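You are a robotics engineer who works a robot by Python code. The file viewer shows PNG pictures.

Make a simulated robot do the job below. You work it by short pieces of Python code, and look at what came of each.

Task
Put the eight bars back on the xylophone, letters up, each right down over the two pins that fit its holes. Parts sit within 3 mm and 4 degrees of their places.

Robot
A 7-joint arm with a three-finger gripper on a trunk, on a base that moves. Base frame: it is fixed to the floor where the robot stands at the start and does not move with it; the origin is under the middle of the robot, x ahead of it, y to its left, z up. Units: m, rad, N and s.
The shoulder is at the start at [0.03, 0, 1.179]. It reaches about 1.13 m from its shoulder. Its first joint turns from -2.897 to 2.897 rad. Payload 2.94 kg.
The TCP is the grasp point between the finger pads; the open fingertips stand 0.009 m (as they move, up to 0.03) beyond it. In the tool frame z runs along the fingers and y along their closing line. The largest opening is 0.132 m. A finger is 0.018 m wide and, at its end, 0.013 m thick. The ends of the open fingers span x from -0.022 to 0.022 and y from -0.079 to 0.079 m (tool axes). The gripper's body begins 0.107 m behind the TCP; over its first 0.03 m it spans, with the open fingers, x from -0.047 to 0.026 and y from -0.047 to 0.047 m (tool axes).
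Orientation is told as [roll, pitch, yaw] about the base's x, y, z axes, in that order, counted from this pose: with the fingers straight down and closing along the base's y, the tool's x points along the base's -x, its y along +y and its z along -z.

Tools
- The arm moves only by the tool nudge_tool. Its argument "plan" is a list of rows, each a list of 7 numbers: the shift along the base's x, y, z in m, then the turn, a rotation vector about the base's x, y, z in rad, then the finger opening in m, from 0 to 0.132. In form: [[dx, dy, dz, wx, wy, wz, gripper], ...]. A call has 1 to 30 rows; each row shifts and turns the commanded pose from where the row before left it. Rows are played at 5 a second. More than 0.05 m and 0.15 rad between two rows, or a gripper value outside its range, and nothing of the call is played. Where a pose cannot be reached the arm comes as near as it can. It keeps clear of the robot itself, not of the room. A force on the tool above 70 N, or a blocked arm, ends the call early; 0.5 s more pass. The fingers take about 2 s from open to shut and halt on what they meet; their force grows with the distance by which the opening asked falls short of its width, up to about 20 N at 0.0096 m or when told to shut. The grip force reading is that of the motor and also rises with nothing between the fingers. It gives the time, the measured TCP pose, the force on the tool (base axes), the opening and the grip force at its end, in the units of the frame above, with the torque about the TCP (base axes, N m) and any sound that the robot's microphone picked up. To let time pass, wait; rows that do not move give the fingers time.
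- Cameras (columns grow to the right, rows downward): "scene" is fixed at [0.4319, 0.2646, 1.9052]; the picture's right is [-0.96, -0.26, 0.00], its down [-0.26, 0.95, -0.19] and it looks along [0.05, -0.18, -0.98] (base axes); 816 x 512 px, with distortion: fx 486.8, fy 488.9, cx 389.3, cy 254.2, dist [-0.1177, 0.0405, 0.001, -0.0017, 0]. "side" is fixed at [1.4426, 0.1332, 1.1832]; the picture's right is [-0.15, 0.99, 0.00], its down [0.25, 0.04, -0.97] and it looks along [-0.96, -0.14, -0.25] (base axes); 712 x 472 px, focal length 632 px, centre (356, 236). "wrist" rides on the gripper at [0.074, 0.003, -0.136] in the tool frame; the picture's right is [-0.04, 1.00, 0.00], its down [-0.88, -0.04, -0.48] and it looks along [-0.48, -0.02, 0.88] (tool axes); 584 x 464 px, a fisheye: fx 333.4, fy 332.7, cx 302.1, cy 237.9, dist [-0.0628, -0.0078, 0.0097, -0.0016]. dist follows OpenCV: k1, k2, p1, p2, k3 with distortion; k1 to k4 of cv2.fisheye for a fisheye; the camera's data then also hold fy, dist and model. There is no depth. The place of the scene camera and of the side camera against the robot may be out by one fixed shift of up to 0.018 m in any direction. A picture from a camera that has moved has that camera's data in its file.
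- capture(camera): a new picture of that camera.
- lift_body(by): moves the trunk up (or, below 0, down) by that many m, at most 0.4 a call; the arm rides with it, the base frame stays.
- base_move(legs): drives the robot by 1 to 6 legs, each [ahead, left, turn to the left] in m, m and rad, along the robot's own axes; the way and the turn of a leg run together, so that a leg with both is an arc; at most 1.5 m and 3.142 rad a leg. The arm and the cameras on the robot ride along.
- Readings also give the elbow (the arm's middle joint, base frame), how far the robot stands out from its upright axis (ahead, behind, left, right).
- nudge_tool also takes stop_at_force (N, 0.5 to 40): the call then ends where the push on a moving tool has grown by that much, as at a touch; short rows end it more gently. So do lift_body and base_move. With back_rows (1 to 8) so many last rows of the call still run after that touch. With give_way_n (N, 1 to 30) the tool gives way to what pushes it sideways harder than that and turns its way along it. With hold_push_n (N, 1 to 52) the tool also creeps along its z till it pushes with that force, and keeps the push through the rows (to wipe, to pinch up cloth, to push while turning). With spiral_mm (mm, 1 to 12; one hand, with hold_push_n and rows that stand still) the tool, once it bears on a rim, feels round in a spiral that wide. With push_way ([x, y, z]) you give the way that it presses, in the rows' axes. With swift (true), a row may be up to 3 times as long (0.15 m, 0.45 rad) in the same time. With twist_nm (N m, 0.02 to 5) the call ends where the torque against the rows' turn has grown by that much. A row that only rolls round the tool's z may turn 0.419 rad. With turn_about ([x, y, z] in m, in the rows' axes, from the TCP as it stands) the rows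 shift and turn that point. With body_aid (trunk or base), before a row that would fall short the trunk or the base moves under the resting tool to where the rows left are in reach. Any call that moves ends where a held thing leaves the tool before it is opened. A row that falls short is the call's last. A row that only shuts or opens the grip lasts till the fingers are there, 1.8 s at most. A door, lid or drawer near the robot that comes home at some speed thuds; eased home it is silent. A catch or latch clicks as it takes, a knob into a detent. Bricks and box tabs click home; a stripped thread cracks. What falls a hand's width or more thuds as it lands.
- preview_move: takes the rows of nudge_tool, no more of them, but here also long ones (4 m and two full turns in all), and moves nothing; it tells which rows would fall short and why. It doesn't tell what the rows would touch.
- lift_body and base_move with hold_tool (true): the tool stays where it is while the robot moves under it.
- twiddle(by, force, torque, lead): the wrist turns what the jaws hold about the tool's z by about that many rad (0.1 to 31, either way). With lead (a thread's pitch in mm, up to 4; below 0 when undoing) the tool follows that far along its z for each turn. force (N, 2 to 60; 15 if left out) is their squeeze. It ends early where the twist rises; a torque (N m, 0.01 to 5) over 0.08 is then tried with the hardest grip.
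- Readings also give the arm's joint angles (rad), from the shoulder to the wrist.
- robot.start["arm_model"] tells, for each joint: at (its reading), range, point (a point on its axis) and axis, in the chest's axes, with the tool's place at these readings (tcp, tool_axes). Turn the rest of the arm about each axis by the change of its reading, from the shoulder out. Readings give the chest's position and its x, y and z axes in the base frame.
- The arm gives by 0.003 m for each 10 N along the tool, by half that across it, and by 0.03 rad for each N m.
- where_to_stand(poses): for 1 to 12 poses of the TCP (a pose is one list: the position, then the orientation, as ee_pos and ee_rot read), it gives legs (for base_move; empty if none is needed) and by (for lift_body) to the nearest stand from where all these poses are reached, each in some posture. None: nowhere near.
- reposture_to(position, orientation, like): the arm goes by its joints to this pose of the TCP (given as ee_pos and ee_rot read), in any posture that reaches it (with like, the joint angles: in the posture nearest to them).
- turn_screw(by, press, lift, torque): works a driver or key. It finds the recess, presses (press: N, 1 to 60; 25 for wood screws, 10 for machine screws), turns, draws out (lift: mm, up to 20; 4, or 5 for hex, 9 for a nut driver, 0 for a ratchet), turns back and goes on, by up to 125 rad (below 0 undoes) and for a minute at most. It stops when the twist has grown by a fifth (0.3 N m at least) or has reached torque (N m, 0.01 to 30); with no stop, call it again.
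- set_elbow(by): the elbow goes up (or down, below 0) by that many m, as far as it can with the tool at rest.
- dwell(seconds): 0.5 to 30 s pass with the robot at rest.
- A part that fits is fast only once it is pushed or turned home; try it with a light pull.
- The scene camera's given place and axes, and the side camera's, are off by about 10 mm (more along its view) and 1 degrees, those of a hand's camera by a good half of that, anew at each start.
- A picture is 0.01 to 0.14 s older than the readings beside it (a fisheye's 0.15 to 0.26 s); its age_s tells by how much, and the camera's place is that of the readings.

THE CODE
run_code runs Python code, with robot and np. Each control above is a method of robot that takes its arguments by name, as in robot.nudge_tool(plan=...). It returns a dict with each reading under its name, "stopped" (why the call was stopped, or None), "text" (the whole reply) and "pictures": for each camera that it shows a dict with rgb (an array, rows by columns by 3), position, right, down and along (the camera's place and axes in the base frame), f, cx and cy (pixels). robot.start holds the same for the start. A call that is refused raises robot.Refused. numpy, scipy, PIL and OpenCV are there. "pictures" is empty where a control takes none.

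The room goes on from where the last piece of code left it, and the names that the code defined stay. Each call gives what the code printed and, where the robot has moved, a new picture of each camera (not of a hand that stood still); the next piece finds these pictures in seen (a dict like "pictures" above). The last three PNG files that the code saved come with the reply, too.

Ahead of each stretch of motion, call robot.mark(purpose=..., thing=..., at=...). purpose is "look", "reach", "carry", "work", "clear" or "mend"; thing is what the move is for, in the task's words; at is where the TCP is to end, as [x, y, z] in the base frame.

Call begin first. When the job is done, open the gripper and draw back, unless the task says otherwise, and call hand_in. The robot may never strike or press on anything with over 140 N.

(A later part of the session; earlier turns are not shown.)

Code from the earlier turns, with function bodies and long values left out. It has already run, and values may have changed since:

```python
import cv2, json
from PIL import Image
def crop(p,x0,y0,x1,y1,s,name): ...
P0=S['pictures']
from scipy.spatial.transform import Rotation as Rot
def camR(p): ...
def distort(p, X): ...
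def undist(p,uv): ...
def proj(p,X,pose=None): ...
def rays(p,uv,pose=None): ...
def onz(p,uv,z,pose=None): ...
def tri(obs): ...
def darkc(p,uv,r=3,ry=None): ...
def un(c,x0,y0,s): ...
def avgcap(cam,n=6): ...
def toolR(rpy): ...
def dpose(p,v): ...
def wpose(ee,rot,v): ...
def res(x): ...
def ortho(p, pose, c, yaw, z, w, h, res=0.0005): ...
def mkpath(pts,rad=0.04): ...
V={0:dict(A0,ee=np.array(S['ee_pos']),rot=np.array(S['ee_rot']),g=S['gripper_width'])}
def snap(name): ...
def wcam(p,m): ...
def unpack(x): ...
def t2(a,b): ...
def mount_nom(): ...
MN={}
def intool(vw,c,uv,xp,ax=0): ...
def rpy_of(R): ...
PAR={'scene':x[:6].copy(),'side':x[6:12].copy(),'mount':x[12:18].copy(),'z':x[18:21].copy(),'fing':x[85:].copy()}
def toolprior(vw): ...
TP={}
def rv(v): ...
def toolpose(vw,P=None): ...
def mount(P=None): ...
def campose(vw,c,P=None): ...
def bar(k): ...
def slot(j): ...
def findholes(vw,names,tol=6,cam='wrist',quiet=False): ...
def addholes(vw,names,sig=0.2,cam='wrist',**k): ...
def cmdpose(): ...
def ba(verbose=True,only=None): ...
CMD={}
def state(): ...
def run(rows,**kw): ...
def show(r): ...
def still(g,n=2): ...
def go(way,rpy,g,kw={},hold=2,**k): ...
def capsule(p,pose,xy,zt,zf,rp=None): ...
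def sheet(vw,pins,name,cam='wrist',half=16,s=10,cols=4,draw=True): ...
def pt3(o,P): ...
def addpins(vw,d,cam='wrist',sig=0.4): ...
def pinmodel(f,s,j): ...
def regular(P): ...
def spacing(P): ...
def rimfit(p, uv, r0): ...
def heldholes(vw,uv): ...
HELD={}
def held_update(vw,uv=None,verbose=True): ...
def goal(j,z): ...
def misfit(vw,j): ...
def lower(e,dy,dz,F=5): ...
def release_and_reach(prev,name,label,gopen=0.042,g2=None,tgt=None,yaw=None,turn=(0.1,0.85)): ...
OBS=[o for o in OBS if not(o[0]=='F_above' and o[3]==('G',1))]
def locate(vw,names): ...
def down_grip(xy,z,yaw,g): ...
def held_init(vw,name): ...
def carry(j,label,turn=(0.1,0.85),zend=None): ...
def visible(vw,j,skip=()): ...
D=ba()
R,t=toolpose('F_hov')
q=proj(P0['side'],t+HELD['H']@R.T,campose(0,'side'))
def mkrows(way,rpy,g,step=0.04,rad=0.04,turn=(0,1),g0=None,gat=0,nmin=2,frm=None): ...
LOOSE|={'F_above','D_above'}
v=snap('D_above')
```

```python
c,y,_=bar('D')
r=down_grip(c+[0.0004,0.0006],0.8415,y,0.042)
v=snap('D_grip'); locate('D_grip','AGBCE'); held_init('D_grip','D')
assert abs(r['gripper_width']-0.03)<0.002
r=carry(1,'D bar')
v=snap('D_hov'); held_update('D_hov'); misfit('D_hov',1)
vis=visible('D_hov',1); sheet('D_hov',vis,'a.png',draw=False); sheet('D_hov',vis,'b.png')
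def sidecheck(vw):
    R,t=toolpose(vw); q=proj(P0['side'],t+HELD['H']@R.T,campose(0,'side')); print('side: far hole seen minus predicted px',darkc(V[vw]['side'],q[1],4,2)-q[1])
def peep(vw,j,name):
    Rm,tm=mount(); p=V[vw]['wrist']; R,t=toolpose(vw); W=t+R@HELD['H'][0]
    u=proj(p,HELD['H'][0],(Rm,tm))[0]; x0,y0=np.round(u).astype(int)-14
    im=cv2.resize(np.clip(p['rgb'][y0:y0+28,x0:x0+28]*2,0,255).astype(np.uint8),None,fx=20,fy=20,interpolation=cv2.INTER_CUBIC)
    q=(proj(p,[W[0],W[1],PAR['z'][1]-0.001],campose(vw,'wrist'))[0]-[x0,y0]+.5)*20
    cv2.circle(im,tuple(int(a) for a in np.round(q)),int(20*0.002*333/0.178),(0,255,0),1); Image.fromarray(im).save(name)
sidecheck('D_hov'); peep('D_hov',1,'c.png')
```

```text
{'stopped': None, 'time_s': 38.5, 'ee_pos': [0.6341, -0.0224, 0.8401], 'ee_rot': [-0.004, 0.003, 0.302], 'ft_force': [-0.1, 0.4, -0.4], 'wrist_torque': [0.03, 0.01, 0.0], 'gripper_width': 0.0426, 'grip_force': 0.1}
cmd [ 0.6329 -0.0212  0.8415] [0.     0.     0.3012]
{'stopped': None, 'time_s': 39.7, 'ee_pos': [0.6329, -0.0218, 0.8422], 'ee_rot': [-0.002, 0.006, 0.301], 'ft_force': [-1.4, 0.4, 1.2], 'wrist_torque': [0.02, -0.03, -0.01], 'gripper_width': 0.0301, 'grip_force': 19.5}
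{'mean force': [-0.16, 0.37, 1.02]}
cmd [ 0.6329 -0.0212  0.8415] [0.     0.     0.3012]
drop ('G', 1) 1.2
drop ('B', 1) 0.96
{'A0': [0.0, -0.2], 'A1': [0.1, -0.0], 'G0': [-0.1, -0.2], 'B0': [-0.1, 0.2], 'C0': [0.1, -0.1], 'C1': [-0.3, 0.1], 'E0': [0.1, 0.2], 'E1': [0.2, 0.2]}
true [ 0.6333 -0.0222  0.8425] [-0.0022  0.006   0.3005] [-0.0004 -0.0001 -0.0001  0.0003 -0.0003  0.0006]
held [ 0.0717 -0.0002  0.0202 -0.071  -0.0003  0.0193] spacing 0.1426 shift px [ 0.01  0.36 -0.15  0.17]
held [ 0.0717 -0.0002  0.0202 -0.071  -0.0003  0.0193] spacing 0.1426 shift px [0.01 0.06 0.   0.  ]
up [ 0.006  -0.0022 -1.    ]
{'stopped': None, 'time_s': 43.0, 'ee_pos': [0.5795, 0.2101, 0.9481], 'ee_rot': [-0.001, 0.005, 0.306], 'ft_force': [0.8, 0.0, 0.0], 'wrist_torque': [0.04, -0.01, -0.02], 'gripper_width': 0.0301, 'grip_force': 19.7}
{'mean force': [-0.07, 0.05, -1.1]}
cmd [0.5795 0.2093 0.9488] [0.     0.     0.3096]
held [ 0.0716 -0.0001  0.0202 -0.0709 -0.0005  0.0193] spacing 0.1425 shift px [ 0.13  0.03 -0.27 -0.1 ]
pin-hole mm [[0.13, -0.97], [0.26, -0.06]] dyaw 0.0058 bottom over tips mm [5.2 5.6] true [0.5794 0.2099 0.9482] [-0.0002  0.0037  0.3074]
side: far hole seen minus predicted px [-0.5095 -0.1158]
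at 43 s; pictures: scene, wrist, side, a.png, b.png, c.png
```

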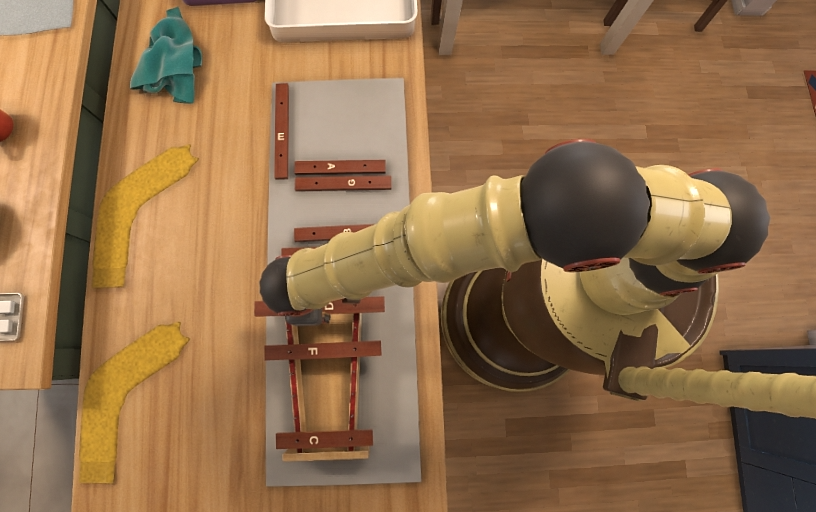

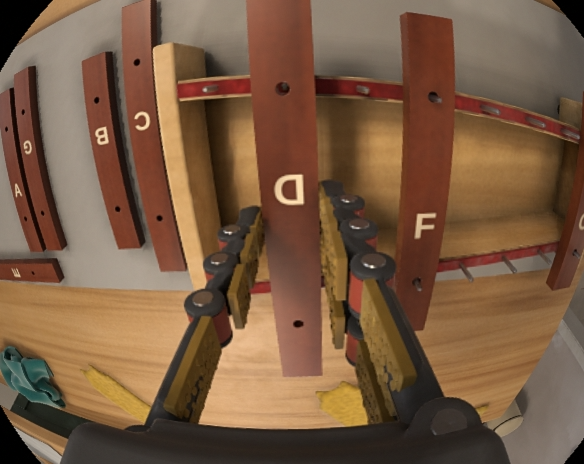

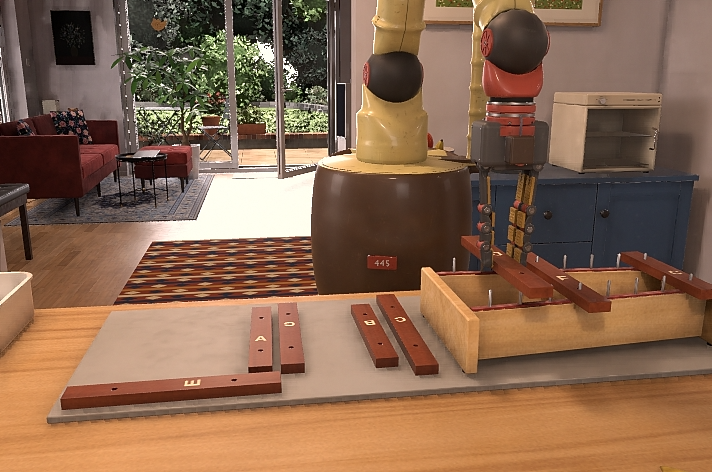

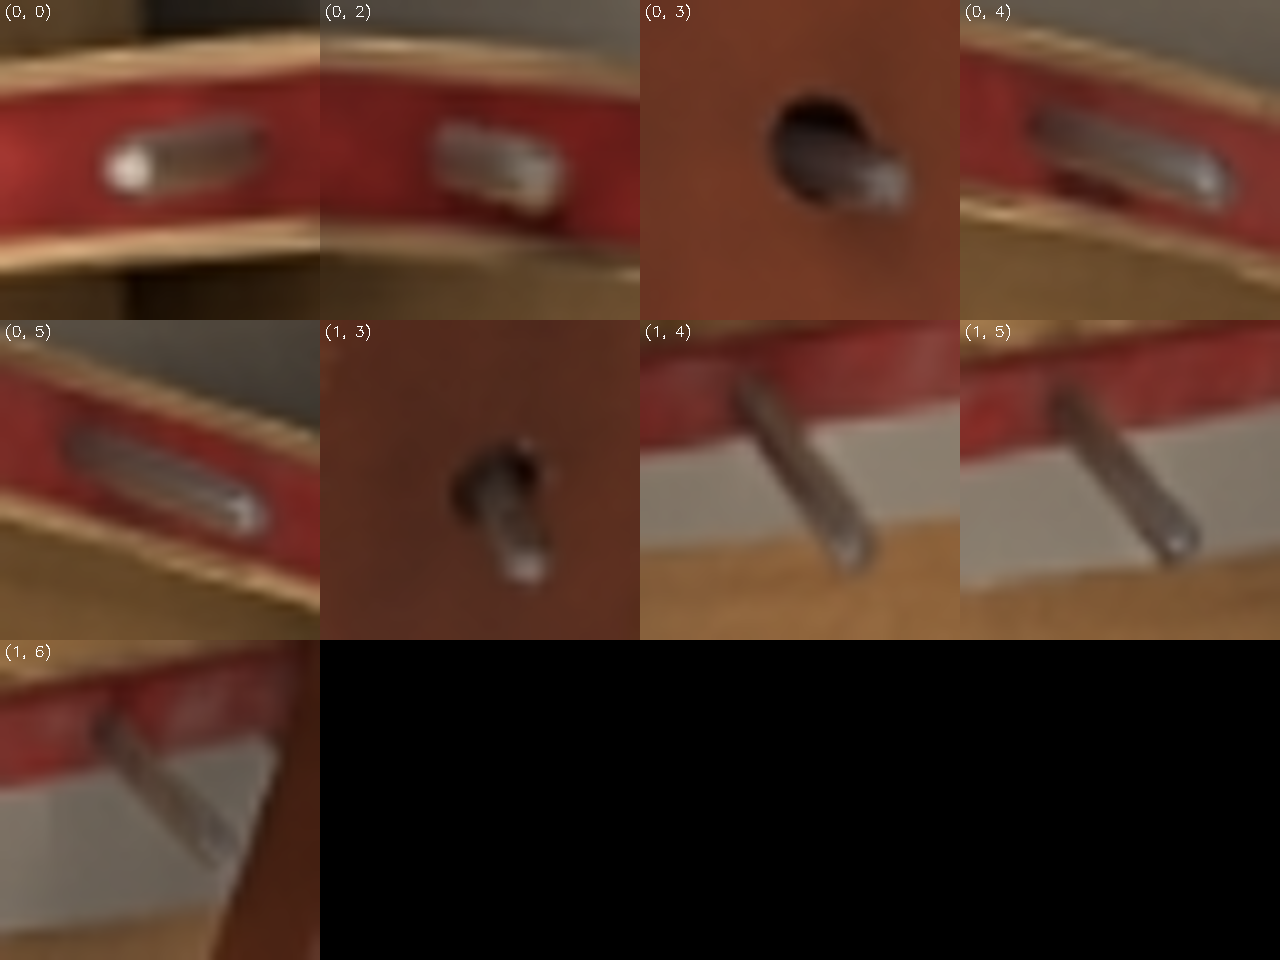

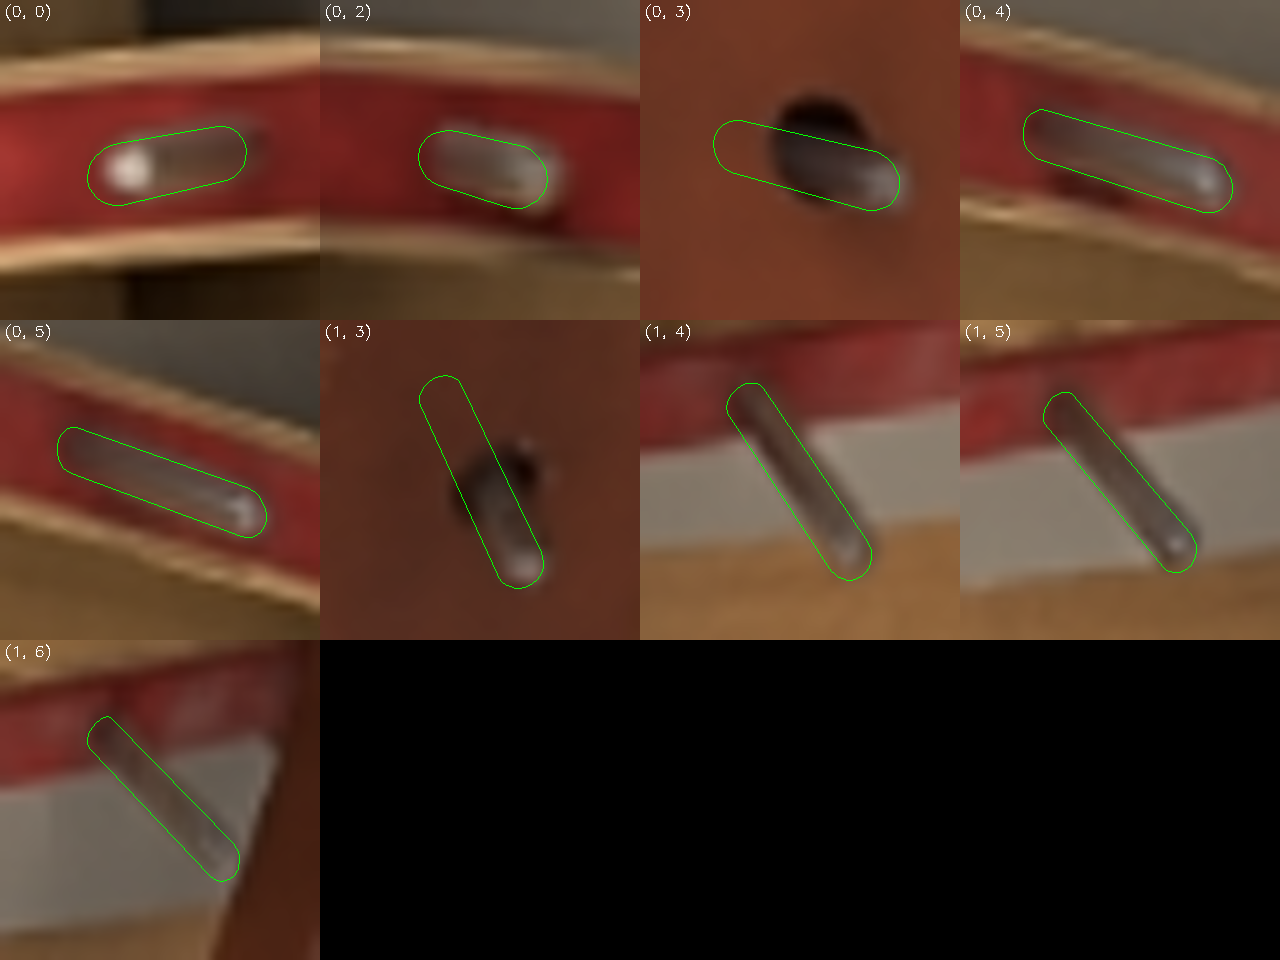

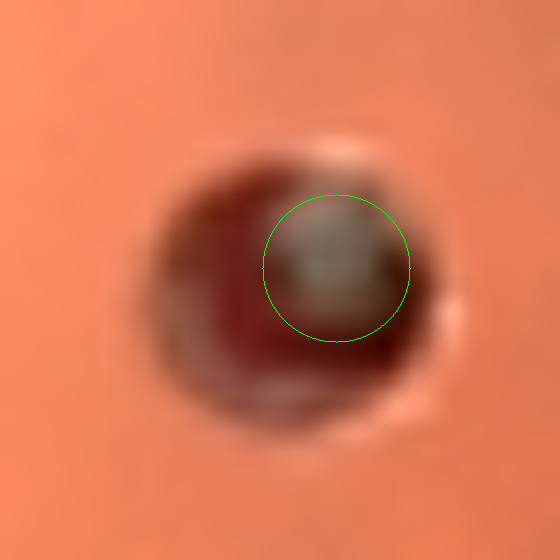

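```python
addpins('D_hov',{(0,0):((135,168),(238,147)),(0,2):((535,174),(462,154)),(0,3):((883,180),None),(0,4):((1208,181),(1050,132)),(0,5):((244,510),(82,449)),(1,3):((525,562),None),(1,4):((852,550),(752,397)),(1,5):((1178,541),(1066,406))})
o=addholes('D_hov',['B','C','G','A'],quiet=True)
LOOSE|={'F_hov','c_way'}; LOOSE-={'D_above'}
MN['R'],MN['t']=mount_nom(); TP.clear()
D=ba()
held_init('D_grip','D'); held_update('D_hov'); e,dy=misfit('D_hov',1); sidecheck('D_hov')
g,yaw=goal(1,0); print('goal-cmd',g[:2]-CMD['p'][:2])
assert np.linalg.norm(e)<0.0015 and abs(dy)<0.012
r=lower(e*0.7,dy,0.0295)
v=snap('D_set'); misfit('D_set',1)
crop(v['side'],440,210,580,330,7,'a.png')
crop(v['wrist'],190,60,410,350,4,'b.png')
```

```text
71.08969354682536 670
scene [-0.0145 -0.0012  0.0002 -0.0091 -0.0031 -0.0116]
side [ 0.0022  0.0027 -0.0025  0.0074 -0.0009 -0.0081]
mount [-0.0045  0.002   0.0048  0.0048 -0.0032 -0.0035]
z [0.8225 0.9101 0.8868]
fing [ 0.0098  0.0128  0.0373  0.0379  0.0385 -0.0015 -0.0273 -0.0531]
('view', 0) [ 0.0003 -0.0002  0.0009  0.0003  0.0007 -0.0002]
('view', 'c_above') [-0.0005 -0.0006 -0.0004  0.0012 -0.0004 -0.0005]
('view', 'c_down') [ 0.005   0.0008  0.0002 -0.0006  0.0003  0.001 ]
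('view', 'c_above2') [ 0.0009  0.0003 -0.0003  0.      0.0036  0.0014]
('view', 'c_grip') [-0.0004  0.0006 -0.0005 -0.0008 -0.0003 -0.0003]
('view', 'c_way') [-0.0007 -0.0001 -0.0009 -0.0001  0.001  -0.    ]
frame [0.5923 0.1685 0.3105 0.0431 0.1492 0.0063]
('view', 'c_hov') [-0.0003 -0.0006 -0.0007 -0.0004  0.      0.0004]
('view', 'F_above') [ 0.0004  0.001   0.0001 -0.     -0.002   0.0007]
('view', 'F_grip') [ 0.0002  0.0003  0.0008  0.0001  0.     -0.0002]
('view', 'F_hov') [-0.0004 -0.0018 -0.0003 -0.0009  0.0018 -0.0001]
('view', 'D_above') [ 0.0004  0.0006 -0.0015 -0.0006  0.0001  0.0001]
('view', 'D_grip') [-0.0006 -0.0005  0.0001  0.0001 -0.0002  0.0004]
('view', 'D_hov') [ 0.0005 -0.0003  0.001   0.0002 -0.0001  0.0004]
{(0, 'scene'): 0.18, (0, 'side'): 0.27, (0, 'wrist'): 0.06, ('c_above', 'wrist'): 0.06, ('c_down', 'wrist'): 0.08, ('c_down', 'side'): 0.23, ('c_above2', 'wrist'): 0.05, ('c_above2', 'scene'): 0.05, ('c_grip', 'wrist'): 0.06, ('c_way', 'wrist'): 0.16, ('c_hov', 'wrist'): 0.25, ('F_above', 'wrist'): 0.06, ('F_grip', 'wrist'): 0.06, ('F_hov', 'wrist'): 0.17, ('D_above', 'wrist'): 0.06, ('D_grip', 'wrist'): 0.05, ('D_hov', 'wrist'): 0.21, 'fingers': 0.22, 'regular': 0.25, 'spacing': 0.37}
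held [ 0.0717 -0.0002  0.0202 -0.0711 -0.0003  0.0194] spacing 0.1428 shift px [-0.01  0.28 -0.11  0.09]
held [ 0.0717 -0.0002  0.0202 -0.0711 -0.0003  0.0194] spacing 0.1428 shift px [-0.    0.02  0.    0.  ]
up [ 0.0057 -0.0027 -1.    ]
held [ 0.0716 -0.0002  0.0202 -0.071  -0.0004  0.0194] spacing 0.1426 shift px [ 0.13  0.09 -0.27 -0.1 ]
pin-hole mm [[-0.41, -0.14], [-0.23, 0.57]] dyaw 0.0044 bottom over tips mm [5.6 5.9] true [0.5797 0.2097 0.9486] [0.0001 0.0033 0.3083]
side: far hole seen minus predicted px [-0.1191  0.0424]
goal-cmd [-0.0002  0.0006]
{'stopped': "stopped in row 9: the force on the tool changed by as much as was asked; the commanded pose now lies on the row's line, as far along as the tool got", 'time_s': 45.4, 'ee_pos': [0.5791, 0.2085, 0.9204], 'ee_rot': [-0.001, 0.005, 0.308], 'ft_force': [-0.8, -0.3, -1.1], 'wrist_torque': [0.0, -0.01, 0.03], 'gripper_width': 0.0301, 'grip_force': 20.1}
{'stopped in row 9': "the force on the tool changed by as much as was asked; the commanded pose now lies on the row's line, as far along as the tool got"}
time_s: 45.4
ee_pos: [0.5791, 0.2085, 0.9204]
ee_rot: [-0.001, 0.005, 0.308]
ft_force: [-0.8, -0.3, -1.1]
wrist_torque: [0.0, -0.01, 0.03]
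gripper_width: 0.0301
grip_force: 20.1
joint angles: [-0.361, 0.38, 0.555, 1.52, 0.002, 0.684, 0.051]
elbow: [0.2975, 0.102, 1.487]
joints allow a turn about the tool's z of: [2.967, -2.967]
trunk travel left (down, up): [-0.242, 0.298]
robot x, y, heading: [-0.0005, 0.0026, -0.002]
stands out: [0.643, 0.27, 0.277, 0.27]
chest position: [0.0056, 0.0029, 1.1772]
chest axes: [[1.0, 0.0, -0.0049], [0.0, 1.0, -0.0026], [0.0049, 0.0026, 1.0]]
stopped in row 9: the force on the tool changed by as much as was asked; the commanded pose now lies on the row's line, as far along as the tool got
cmd [0.5793 0.2094 0.9193] [0.    0.    0.314]
pin-hole mm [[0.24, 1.5], [0.43, 2.16]] dyaw 0.004 bottom over tips mm [-22.5 -22.3] true [0.5791 0.2081 0.9204] [-0.0009  0.0043  0.3087]
at 45 s; pictures: scene, wrist, side, a.png, b.png
```

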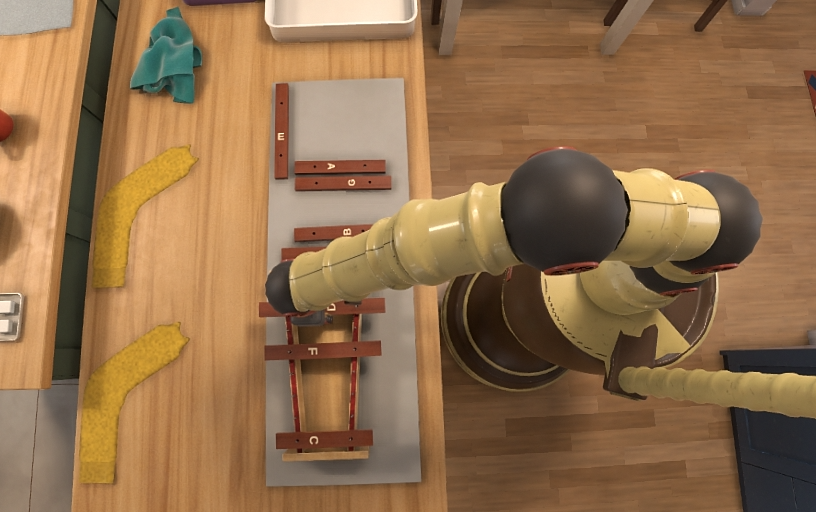

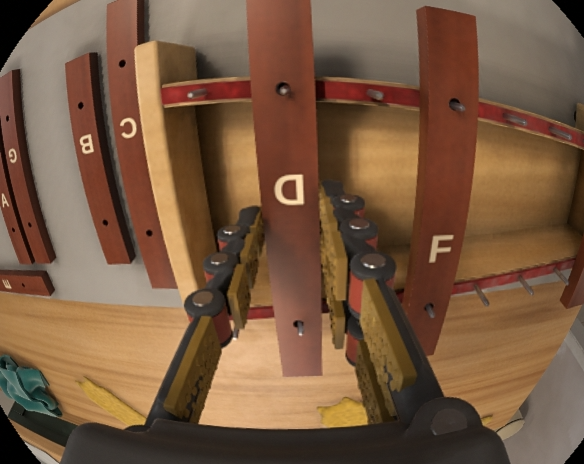

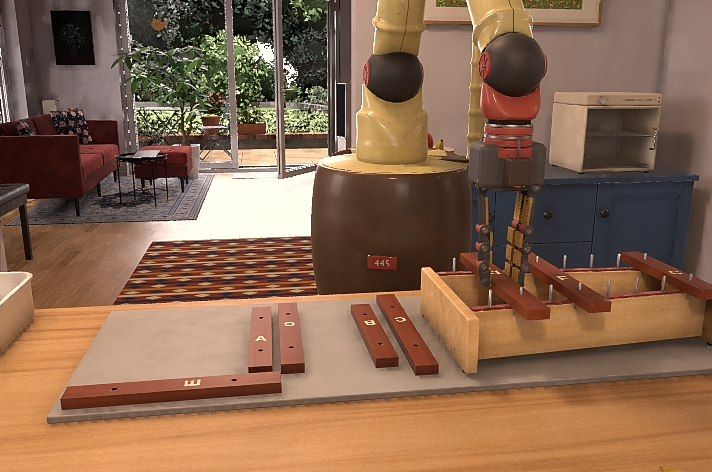

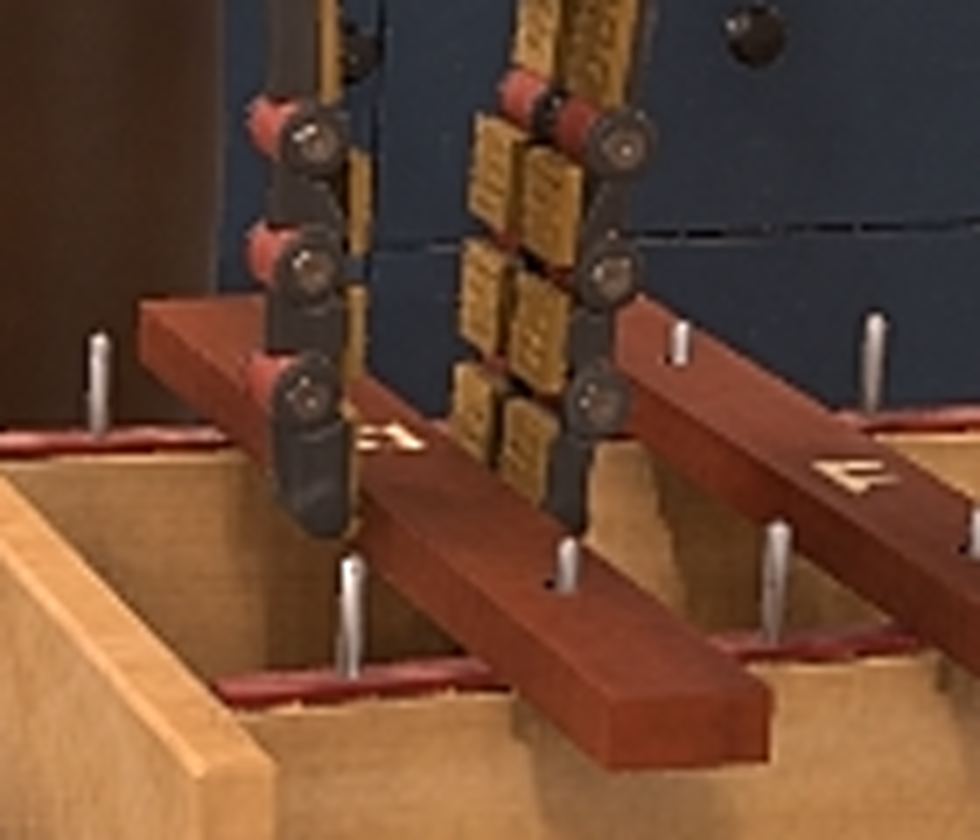

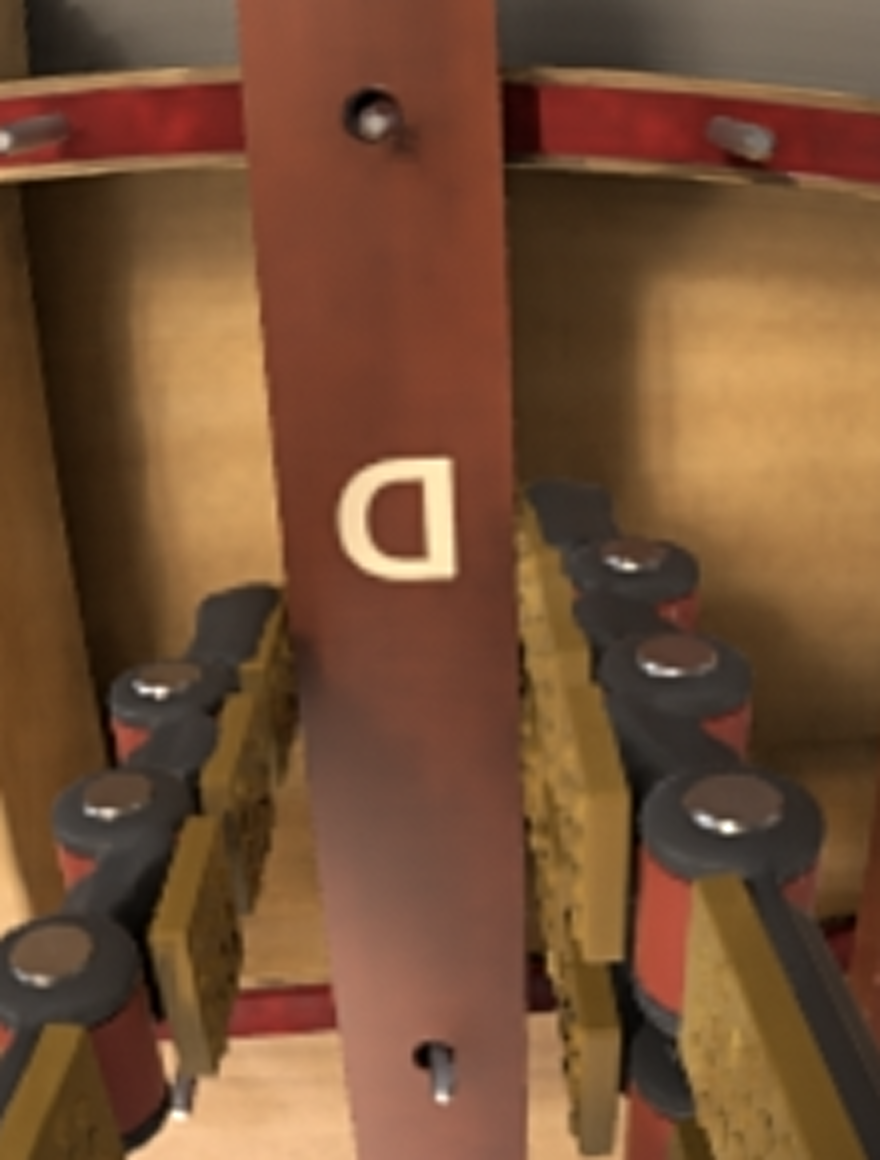

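```python
CMD['p'][2]=0.9204
cG,yG,lG=bar('G'); cA,yA,lA=bar('A'); u=np.array([np.cos(yG),np.sin(yG)]); w=np.array([-u[1],u[0]])
print(cG,yG,lG,cA,yA,lA,(cA-cG)@u,(cA-cG)@w)
def grid(im,res,w_,h_,st=0.01):
    im=im.copy(); ov=im.copy()
    for a in np.arange(-20,21)*st:
        x=int(round((a+w_/2)/res)); y=int(round((h_/2-a)/res)); col=(255,255,0) if a==0 else (0,255,255)
        cv2.line(ov,(x,0),(x,im.shape[0]),col,1); cv2.line(ov,(0,y),(im.shape[1],y),col,1)
    return cv2.addWeighted(im,.7,ov,.3,0)
cc=cG-0.11*u-0.02*w
Image.fromarray(np.hstack([grid(ortho(V[n]['wrist'],campose(n,'wrist'),cc,yG,PAR['z'][0],0.06,0.09,0.0001),0.0001,0.06,0.09) for n in ('F_above','D_above')])).save('a.png')
cC,yC,_=bar('C')
Image.fromarray(np.vstack([grid(ortho(V['D_hov']['wrist'],campose('D_hov','wrist'),cC,yC,z,0.3,0.14,0.00025),0.00025,0.3,0.14) for z in (PAR['z'][0],0.8848)])).save('b.png')
```

```text
[ 0.627  -0.0852] 0.2829566138827399 0.12380827133656952 [ 0.6459 -0.1219] 0.2832489451761084 0.11756121990253826 0.00783666005116394 -0.040581174426627876
at 45 s; pictures: a.png, b.png
```

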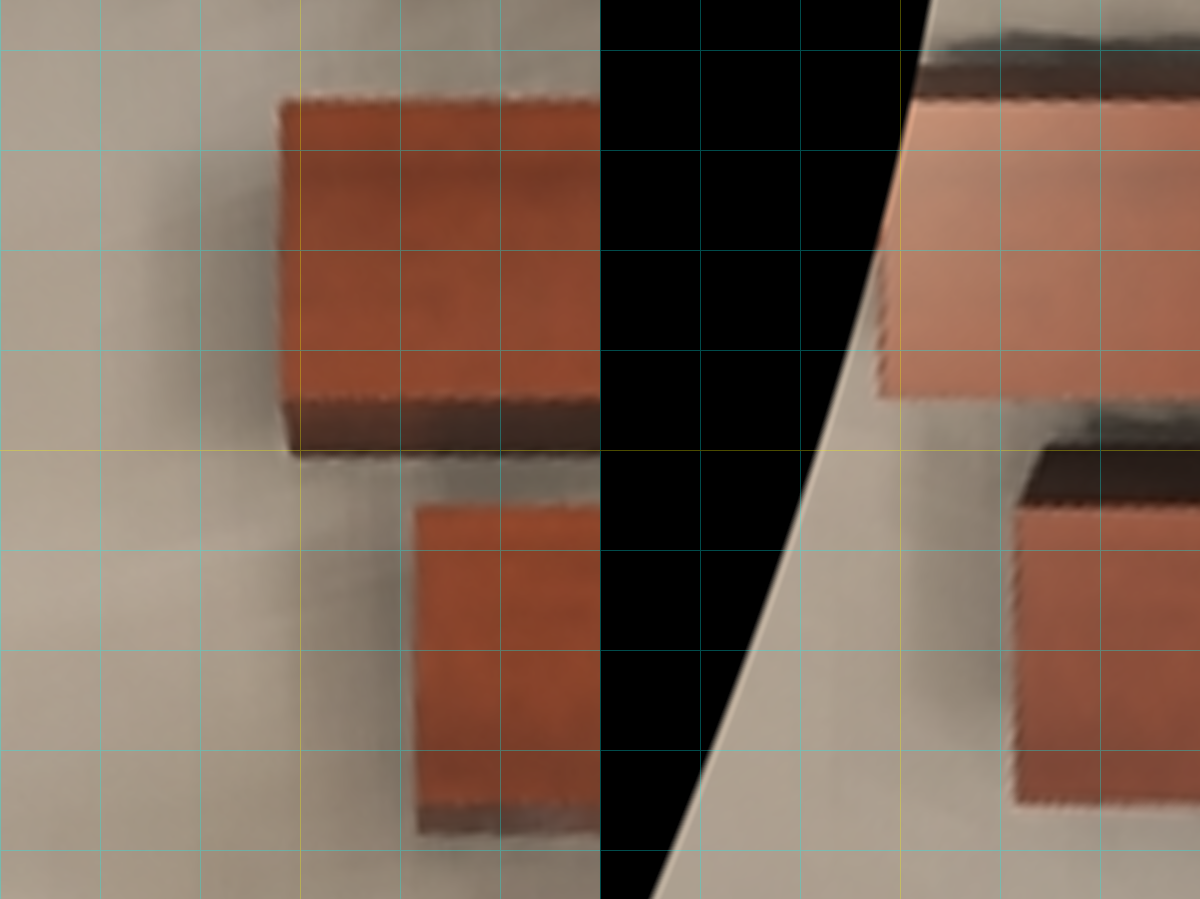

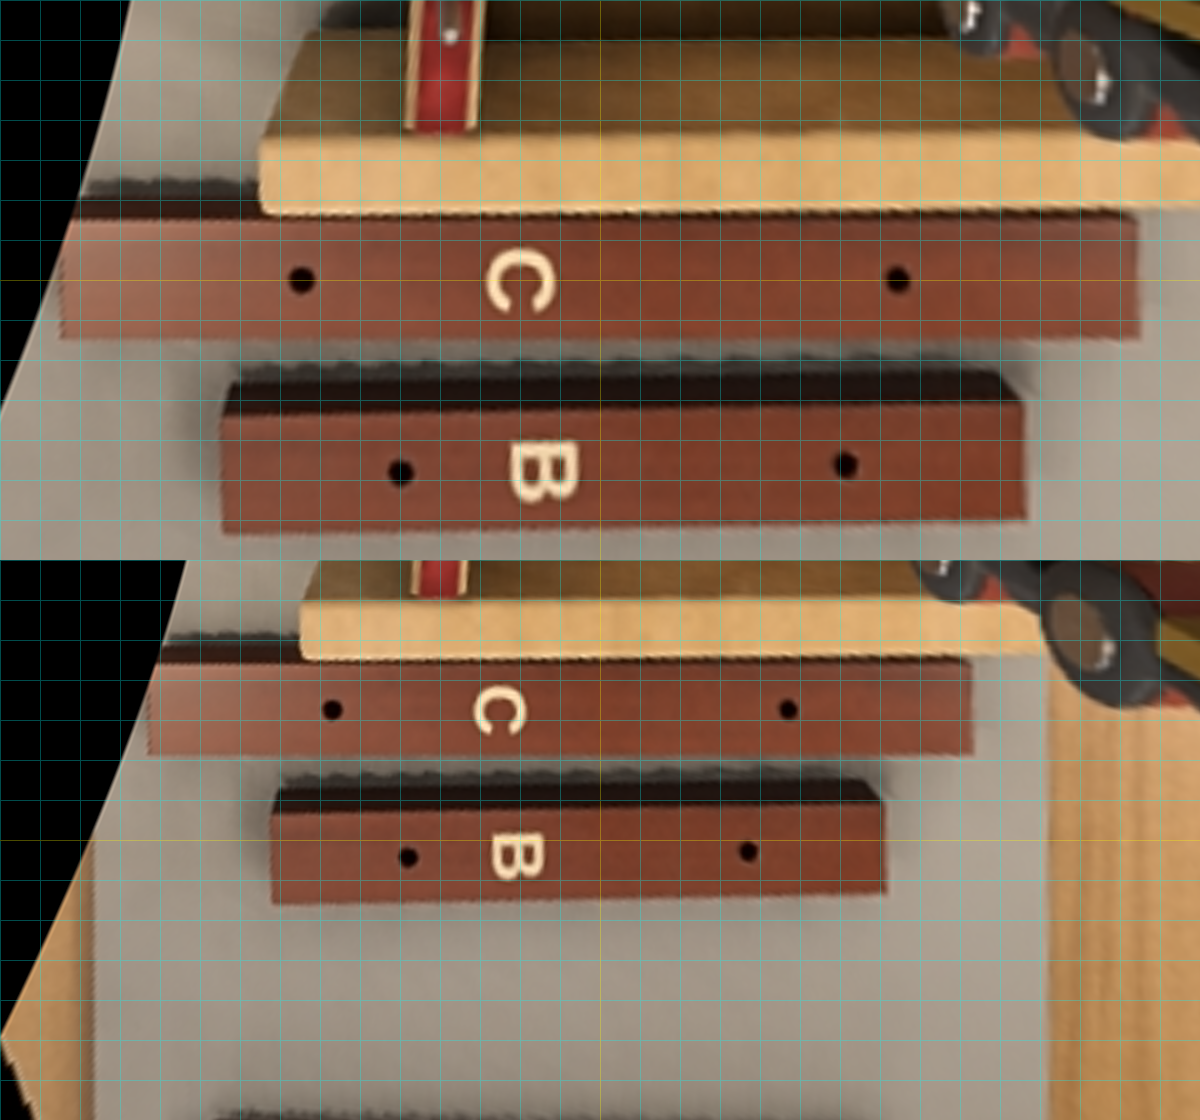

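```python
tG=cG-0.1105*u+0.002*w
r=release_and_reach('D bar','G','G bar',tgt=tG)
v=snap('G_above'); locate('G_above','AGBCE'); R,t=toolpose('G_above'); print((t[:2]-cG)@u,(t[:2]-cG)@w)
```

```text
{'stopped': None, 'time_s': 46.3, 'ee_pos': [0.5791, 0.2086, 0.9207], 'ee_rot': [-0.001, 0.006, 0.308], 'ft_force': [0.2, -0.4, 0.4], 'wrist_torque': [0.0, 0.01, -0.01], 'gripper_width': 0.0418, 'grip_force': 0.1}
{'mean force': [-0.05, 0.03, -0.34]}
cmd [0.5793 0.2094 0.9204] [0.    0.    0.314]
{'stopped': None, 'time_s': 50.4, 'ee_pos': [0.5203, -0.1147, 0.8667], 'ee_rot': [0.001, 0.0, 0.281], 'ft_force': [-0.7, -0.3, -0.4], 'wrist_torque': [-0.01, -0.02, -0.02], 'gripper_width': 0.0418, 'grip_force': 0.0}
{'mean force': [-0.13, 0.15, -0.09]}
cmd [ 0.5204 -0.1141  0.868 ] [0.    0.    0.283]
{'A1': [-0.1, 0.1], 'G0': [-0.1, -0.0], 'G1': [-0.1, -0.1], 'B0': [-0.0, -0.0], 'C0': [0.1, 0.1], 'C1': [0.2, -0.1]}
true [ 0.5188 -0.116   0.8672] [0.0013 0.0018 0.2816] [ 0.0001  0.0002  0.0001 -0.0009 -0.0013  0.0004]
-0.11254475959802311 0.0006199609685937536
at 50 s; pictures: scene, wrist, side
```

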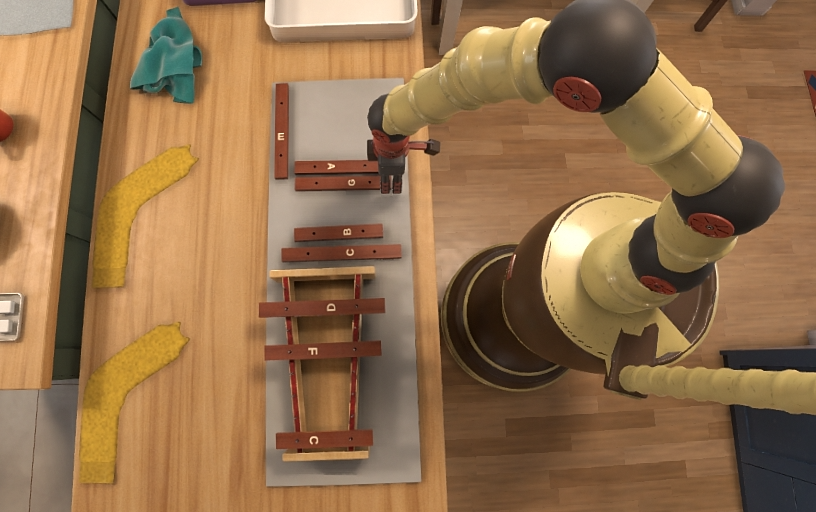

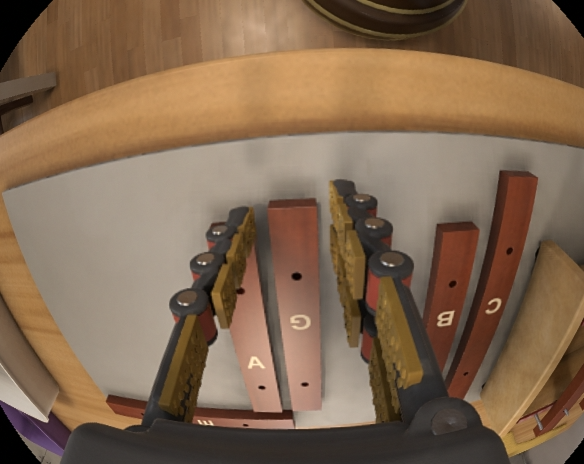

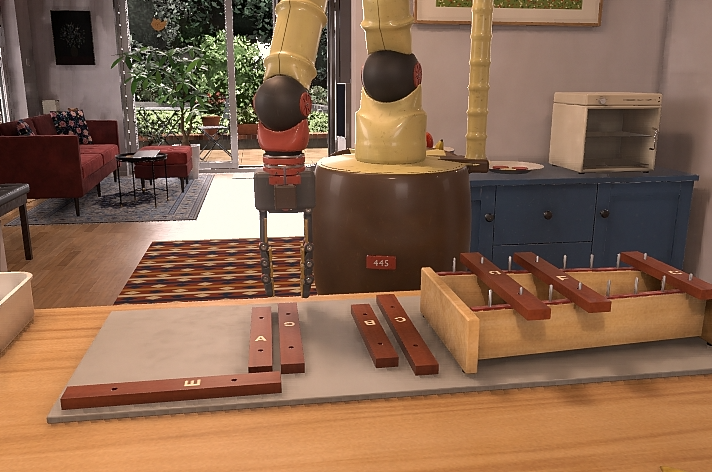

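```python
pe=cG-0.102*u+0.034*w
robot.mark(purpose='reach',thing='G bar',at=[*tG,0.843])
r=run(mkrows([[*tG,0.843]],None,0.042,step=0.012))
assert r['ft_force'][2]<3
robot.mark(purpose='work',thing='G bar',at=[*pe,0.843])
r=go([[*(tG+0.012*w),0.843],[*pe,0.843]],[0,0,yG-0.12],0.042,step=0.008,rad=0.006,turn=(0.25,1))
v=snap('G_push'); locate('G_push','ABCE')
```

```text
{'stopped': None, 'time_s': 51.6, 'ee_pos': [0.5205, -0.1144, 0.8416], 'ee_rot': [0.001, 0.0, 0.281], 'ft_force': [-0.1, -0.2, 0.1], 'wrist_torque': [0.01, 0.02, -0.02], 'gripper_width': 0.0418, 'grip_force': 0.1}
cmd [ 0.5204 -0.1141  0.843 ] [0.    0.    0.283]
{'stopped': None, 'time_s': 53.5, 'ee_pos': [0.518, -0.0817, 0.8426], 'ee_rot': [-0.003, 0.003, 0.158], 'ft_force': [0.1, 0.5, 0.1], 'wrist_torque': [-0.01, -0.04, 0.02], 'gripper_width': 0.0418, 'grip_force': 0.0}
{'mean force': [0.15, -0.25, -0.04]}
cmd [ 0.5196 -0.081   0.843 ] [0.    0.    0.163]
{'A1': [-0.1, -0.0], 'B0': [0.1, -0.1], 'C0': [0.1, 0.1], 'C1': [-0.1, -0.0]}
true [ 0.5183 -0.0805  0.8428] [-0.0036  0.0037  0.1572] [ 0.0002  0.0002 -0.0008 -0.0003  0.0003  0.0003]
at 54 s; pictures: scene, wrist, side
```

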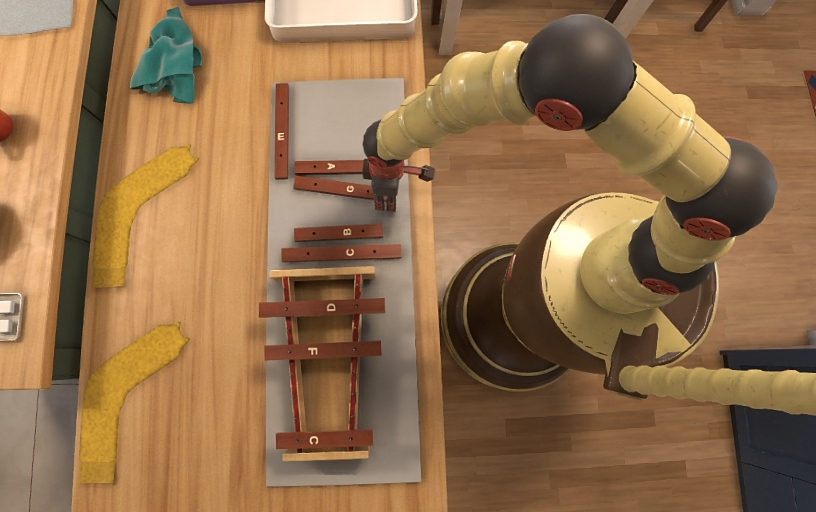

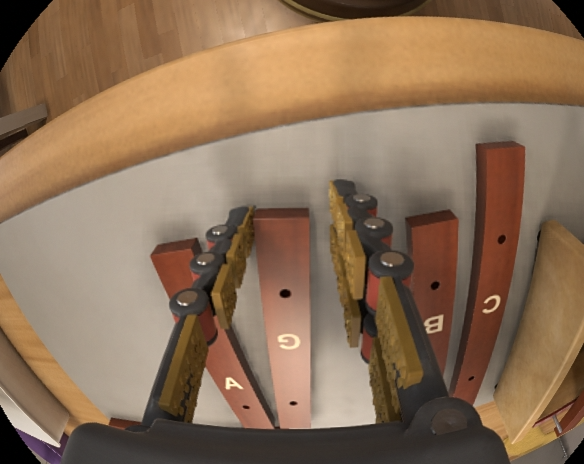

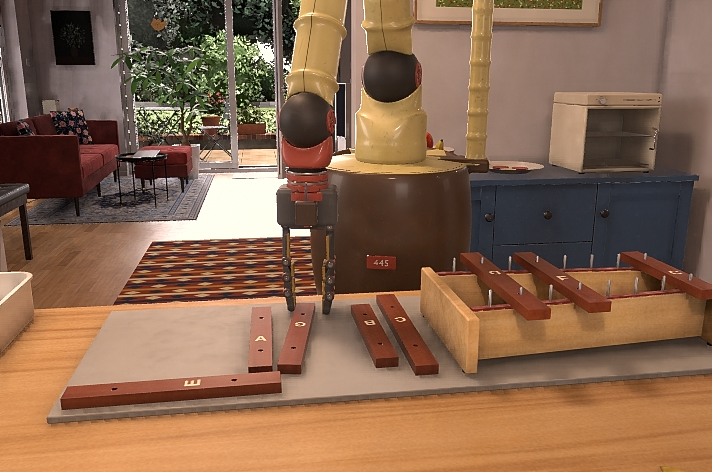

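```python
for i,(uv,rr) in enumerate([((285,293),8),((293,403),5.5)]):
    q=darkc(v['wrist'],uv,rr); PAR['hole',('G2',i)]=onz(v['wrist'],q,PAR['z'][0],campose('G_push','wrist'))[0,:2]; OBS.append(('G_push','wrist','hole',('G2',i),q,0.2))
c,y,l=bar('G2'); u2=np.array([np.cos(y),np.sin(y)]); w2=np.array([-u2[1],u2[0]])
gap=(c-cA)@w-0.03; print(c,y,l,gap)
assert gap>0.021 and abs(l-0.124)<0.002
off=np.array([0.001,0.0003])
robot.mark(purpose='reach',thing='G bar',at=[*c,0.843])
rows=mkrows([[*(c+off-0.098*u2+0.002*w2),0.843],[*(c+off+0.0005*w2),0.843]],[0,0,y+0.003],0.039,g0=0.042,gat=0.02,step=0.025,rad=0.003,turn=(0,0.3))
r=run(rows); assert np.abs(r['ft_force']).max()<3
r=run(still(0.0,1))
v=snap('G_grip'); locate('G_grip','ABCE'); held_init('G_grip','G2')
crop(v['side'],245,270,335,380,8,'a.png')
```

```text
[ 0.6261 -0.0723] 0.12949420183718374 0.12397422193674158 0.023159887565273853
{'stopped': None, 'time_s': 55.5, 'ee_pos': [0.6258, -0.0724, 0.841], 'ee_rot': [0.002, 0.003, 0.126], 'ft_force': [0.8, 0.5, 0.1], 'wrist_torque': [0.01, -0.01, -0.03], 'gripper_width': 0.0384, 'grip_force': 0.0}
cmd [ 0.6271 -0.0715  0.843 ] [0.     0.     0.1325]
{'stopped': None, 'time_s': 56.5, 'ee_pos': [0.626, -0.0725, 0.8413], 'ee_rot': [0.001, 0.003, 0.126], 'ft_force': [0.5, 0.7, 0.6], 'wrist_torque': [0.01, -0.02, -0.01], 'gripper_width': 0.0301, 'grip_force': 20.5}
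{'mean force': [0.17, 0.31, 0.23]}
cmd [ 0.6271 -0.0715  0.843 ] [0.     0.     0.1325]
{'A0': [0.0, -0.1], 'B0': [-0.1, 0.0], 'B1': [-0.0, 0.0], 'C0': [0.1, -0.1], 'C1': [-0.0, 0.0], 'E0': [0.1, 0.2], 'E1': [-0.1, -0.0]}
true [ 0.6258 -0.0723  0.8423] [0.0019 0.002  0.1271] [ 0.     -0.0002  0.0009 -0.0002 -0.0002  0.0007]
held [ 0.0615 -0.0002  0.0199 -0.0625 -0.0002  0.0197] spacing 0.1239 shift px [0.   0.4  0.09 0.15]
held [ 0.0615 -0.0002  0.0199 -0.0625 -0.0002  0.0197] spacing 0.1239 shift px [-0. -0.  0.  0.]
up [ 0.002   0.0019 -1.    ]
at 57 s; pictures: scene, wrist, side, a.png
```

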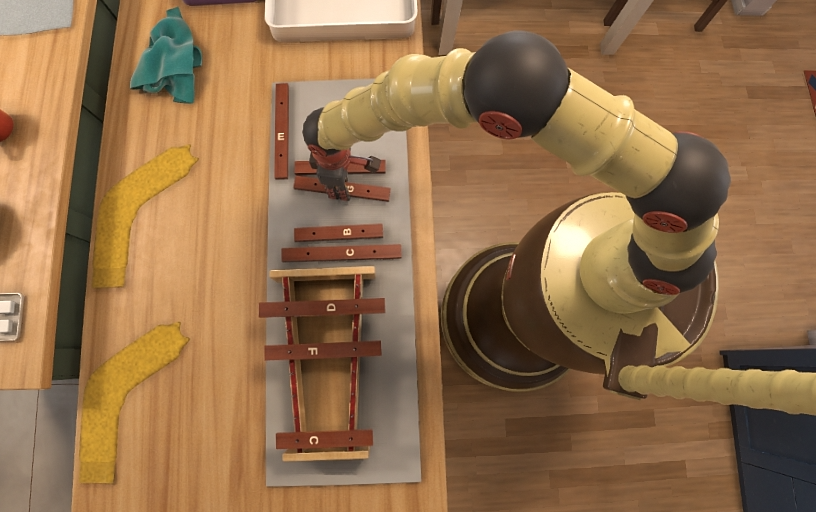

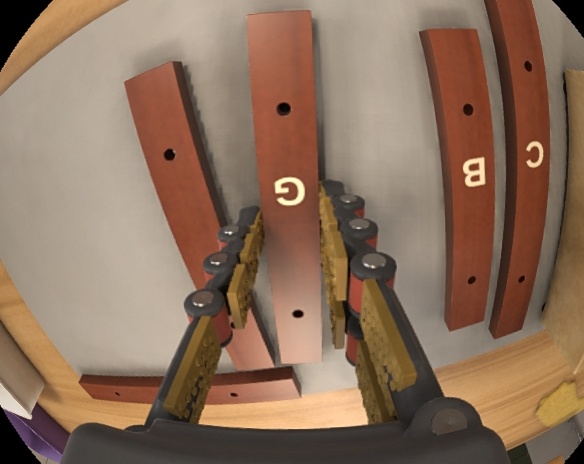

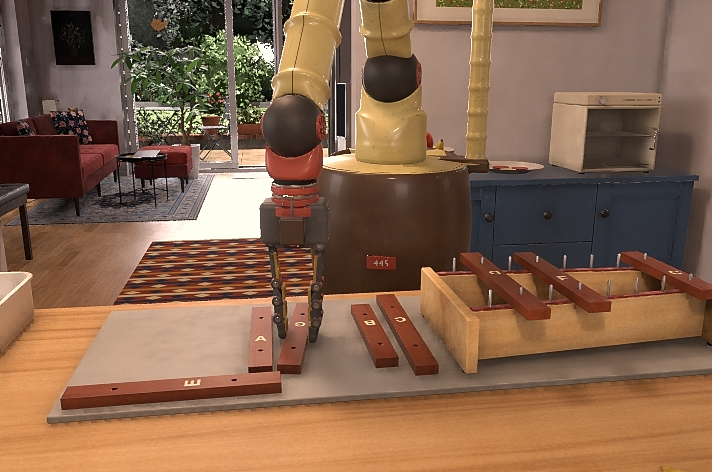

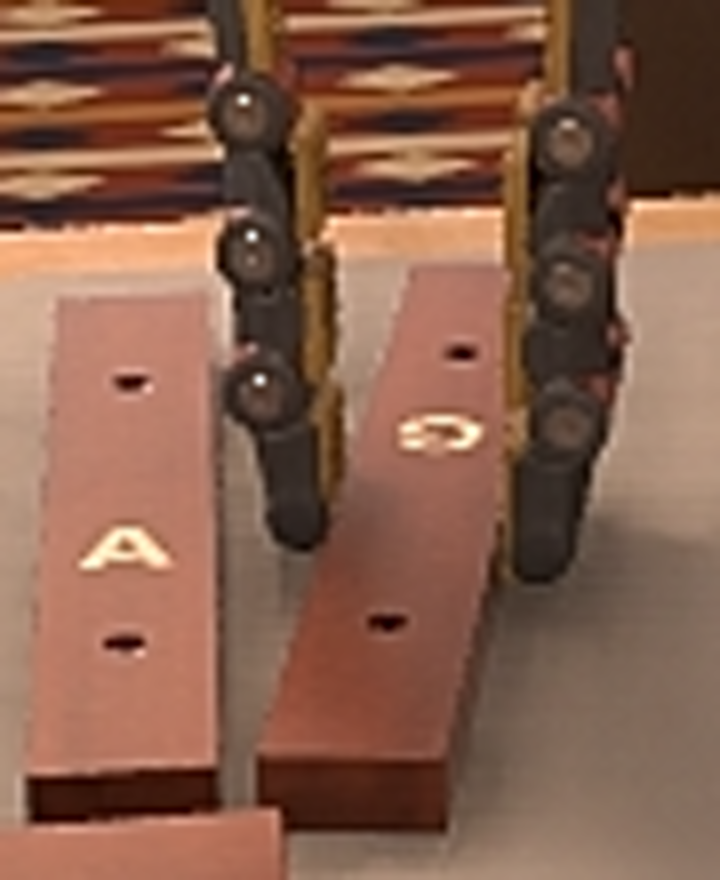

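```python
CMD['p']=CMD['p']+[-0.0007,-0.0005,-0.001]; CMD['R']=Rot.from_euler('z',-0.004)*CMD['R']
def carry(j,label,turn=(0.1,0.85),zend=None):
    zh=PAR['z'][1]+0.006+0.013+HELD['z'].mean(); g,yaw=goal(j,zh); p0=CMD['p'].copy()
    robot.mark(purpose='carry',thing=label,at=[*g[:2],zend or zh-0.029])
    return go([[p0[0],p0[1],0.985],[*g[:2],zh+0.035],g],[0,0,yaw],0.0,step=0.045,rad=[0.05 if p0[1]>0 else 0.09,0.035],turn=turn,hold=3)
r=carry(4,'G bar',zend=0.929)
v=snap('G_hov'); held_update('G_hov'); misfit('G_hov',4)
vis=visible('G_hov',4); sheet('G_hov',vis,'a.png',draw=False); sheet('G_hov',vis,'b.png')
sidecheck('G_hov'); peep('G_hov',4,'c.png')
```

```text
{'stopped': None, 'time_s': 61.4, 'ee_pos': [0.5383, 0.333, 0.9501], 'ee_rot': [0.002, 0.004, 0.307], 'ft_force': [-0.3, 1.0, -0.7], 'wrist_torque': [0.01, 0.01, -0.02], 'gripper_width': 0.0301, 'grip_force': 19.7}
{'mean force': [0.02, -0.04, -0.81]}
cmd [0.5391 0.3326 0.9489] [0.     0.     0.3097]
held [ 0.0615 -0.0002  0.0199 -0.0624 -0.0004  0.0197] spacing 0.124 shift px [ 0.08 -0.16 -0.34 -0.02]
pin-hole mm [[0.55, -0.13], [0.46, 0.47]] dyaw 0.0048 bottom over tips mm [7.2 7. ] true [0.5387 0.3325 0.95  ] [0.0012 0.0032 0.3069]
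side: far hole seen minus predicted px [ 0.9749 -0.6606]
at 61 s; pictures: scene, wrist, side, a.png, b.png, c.png
```

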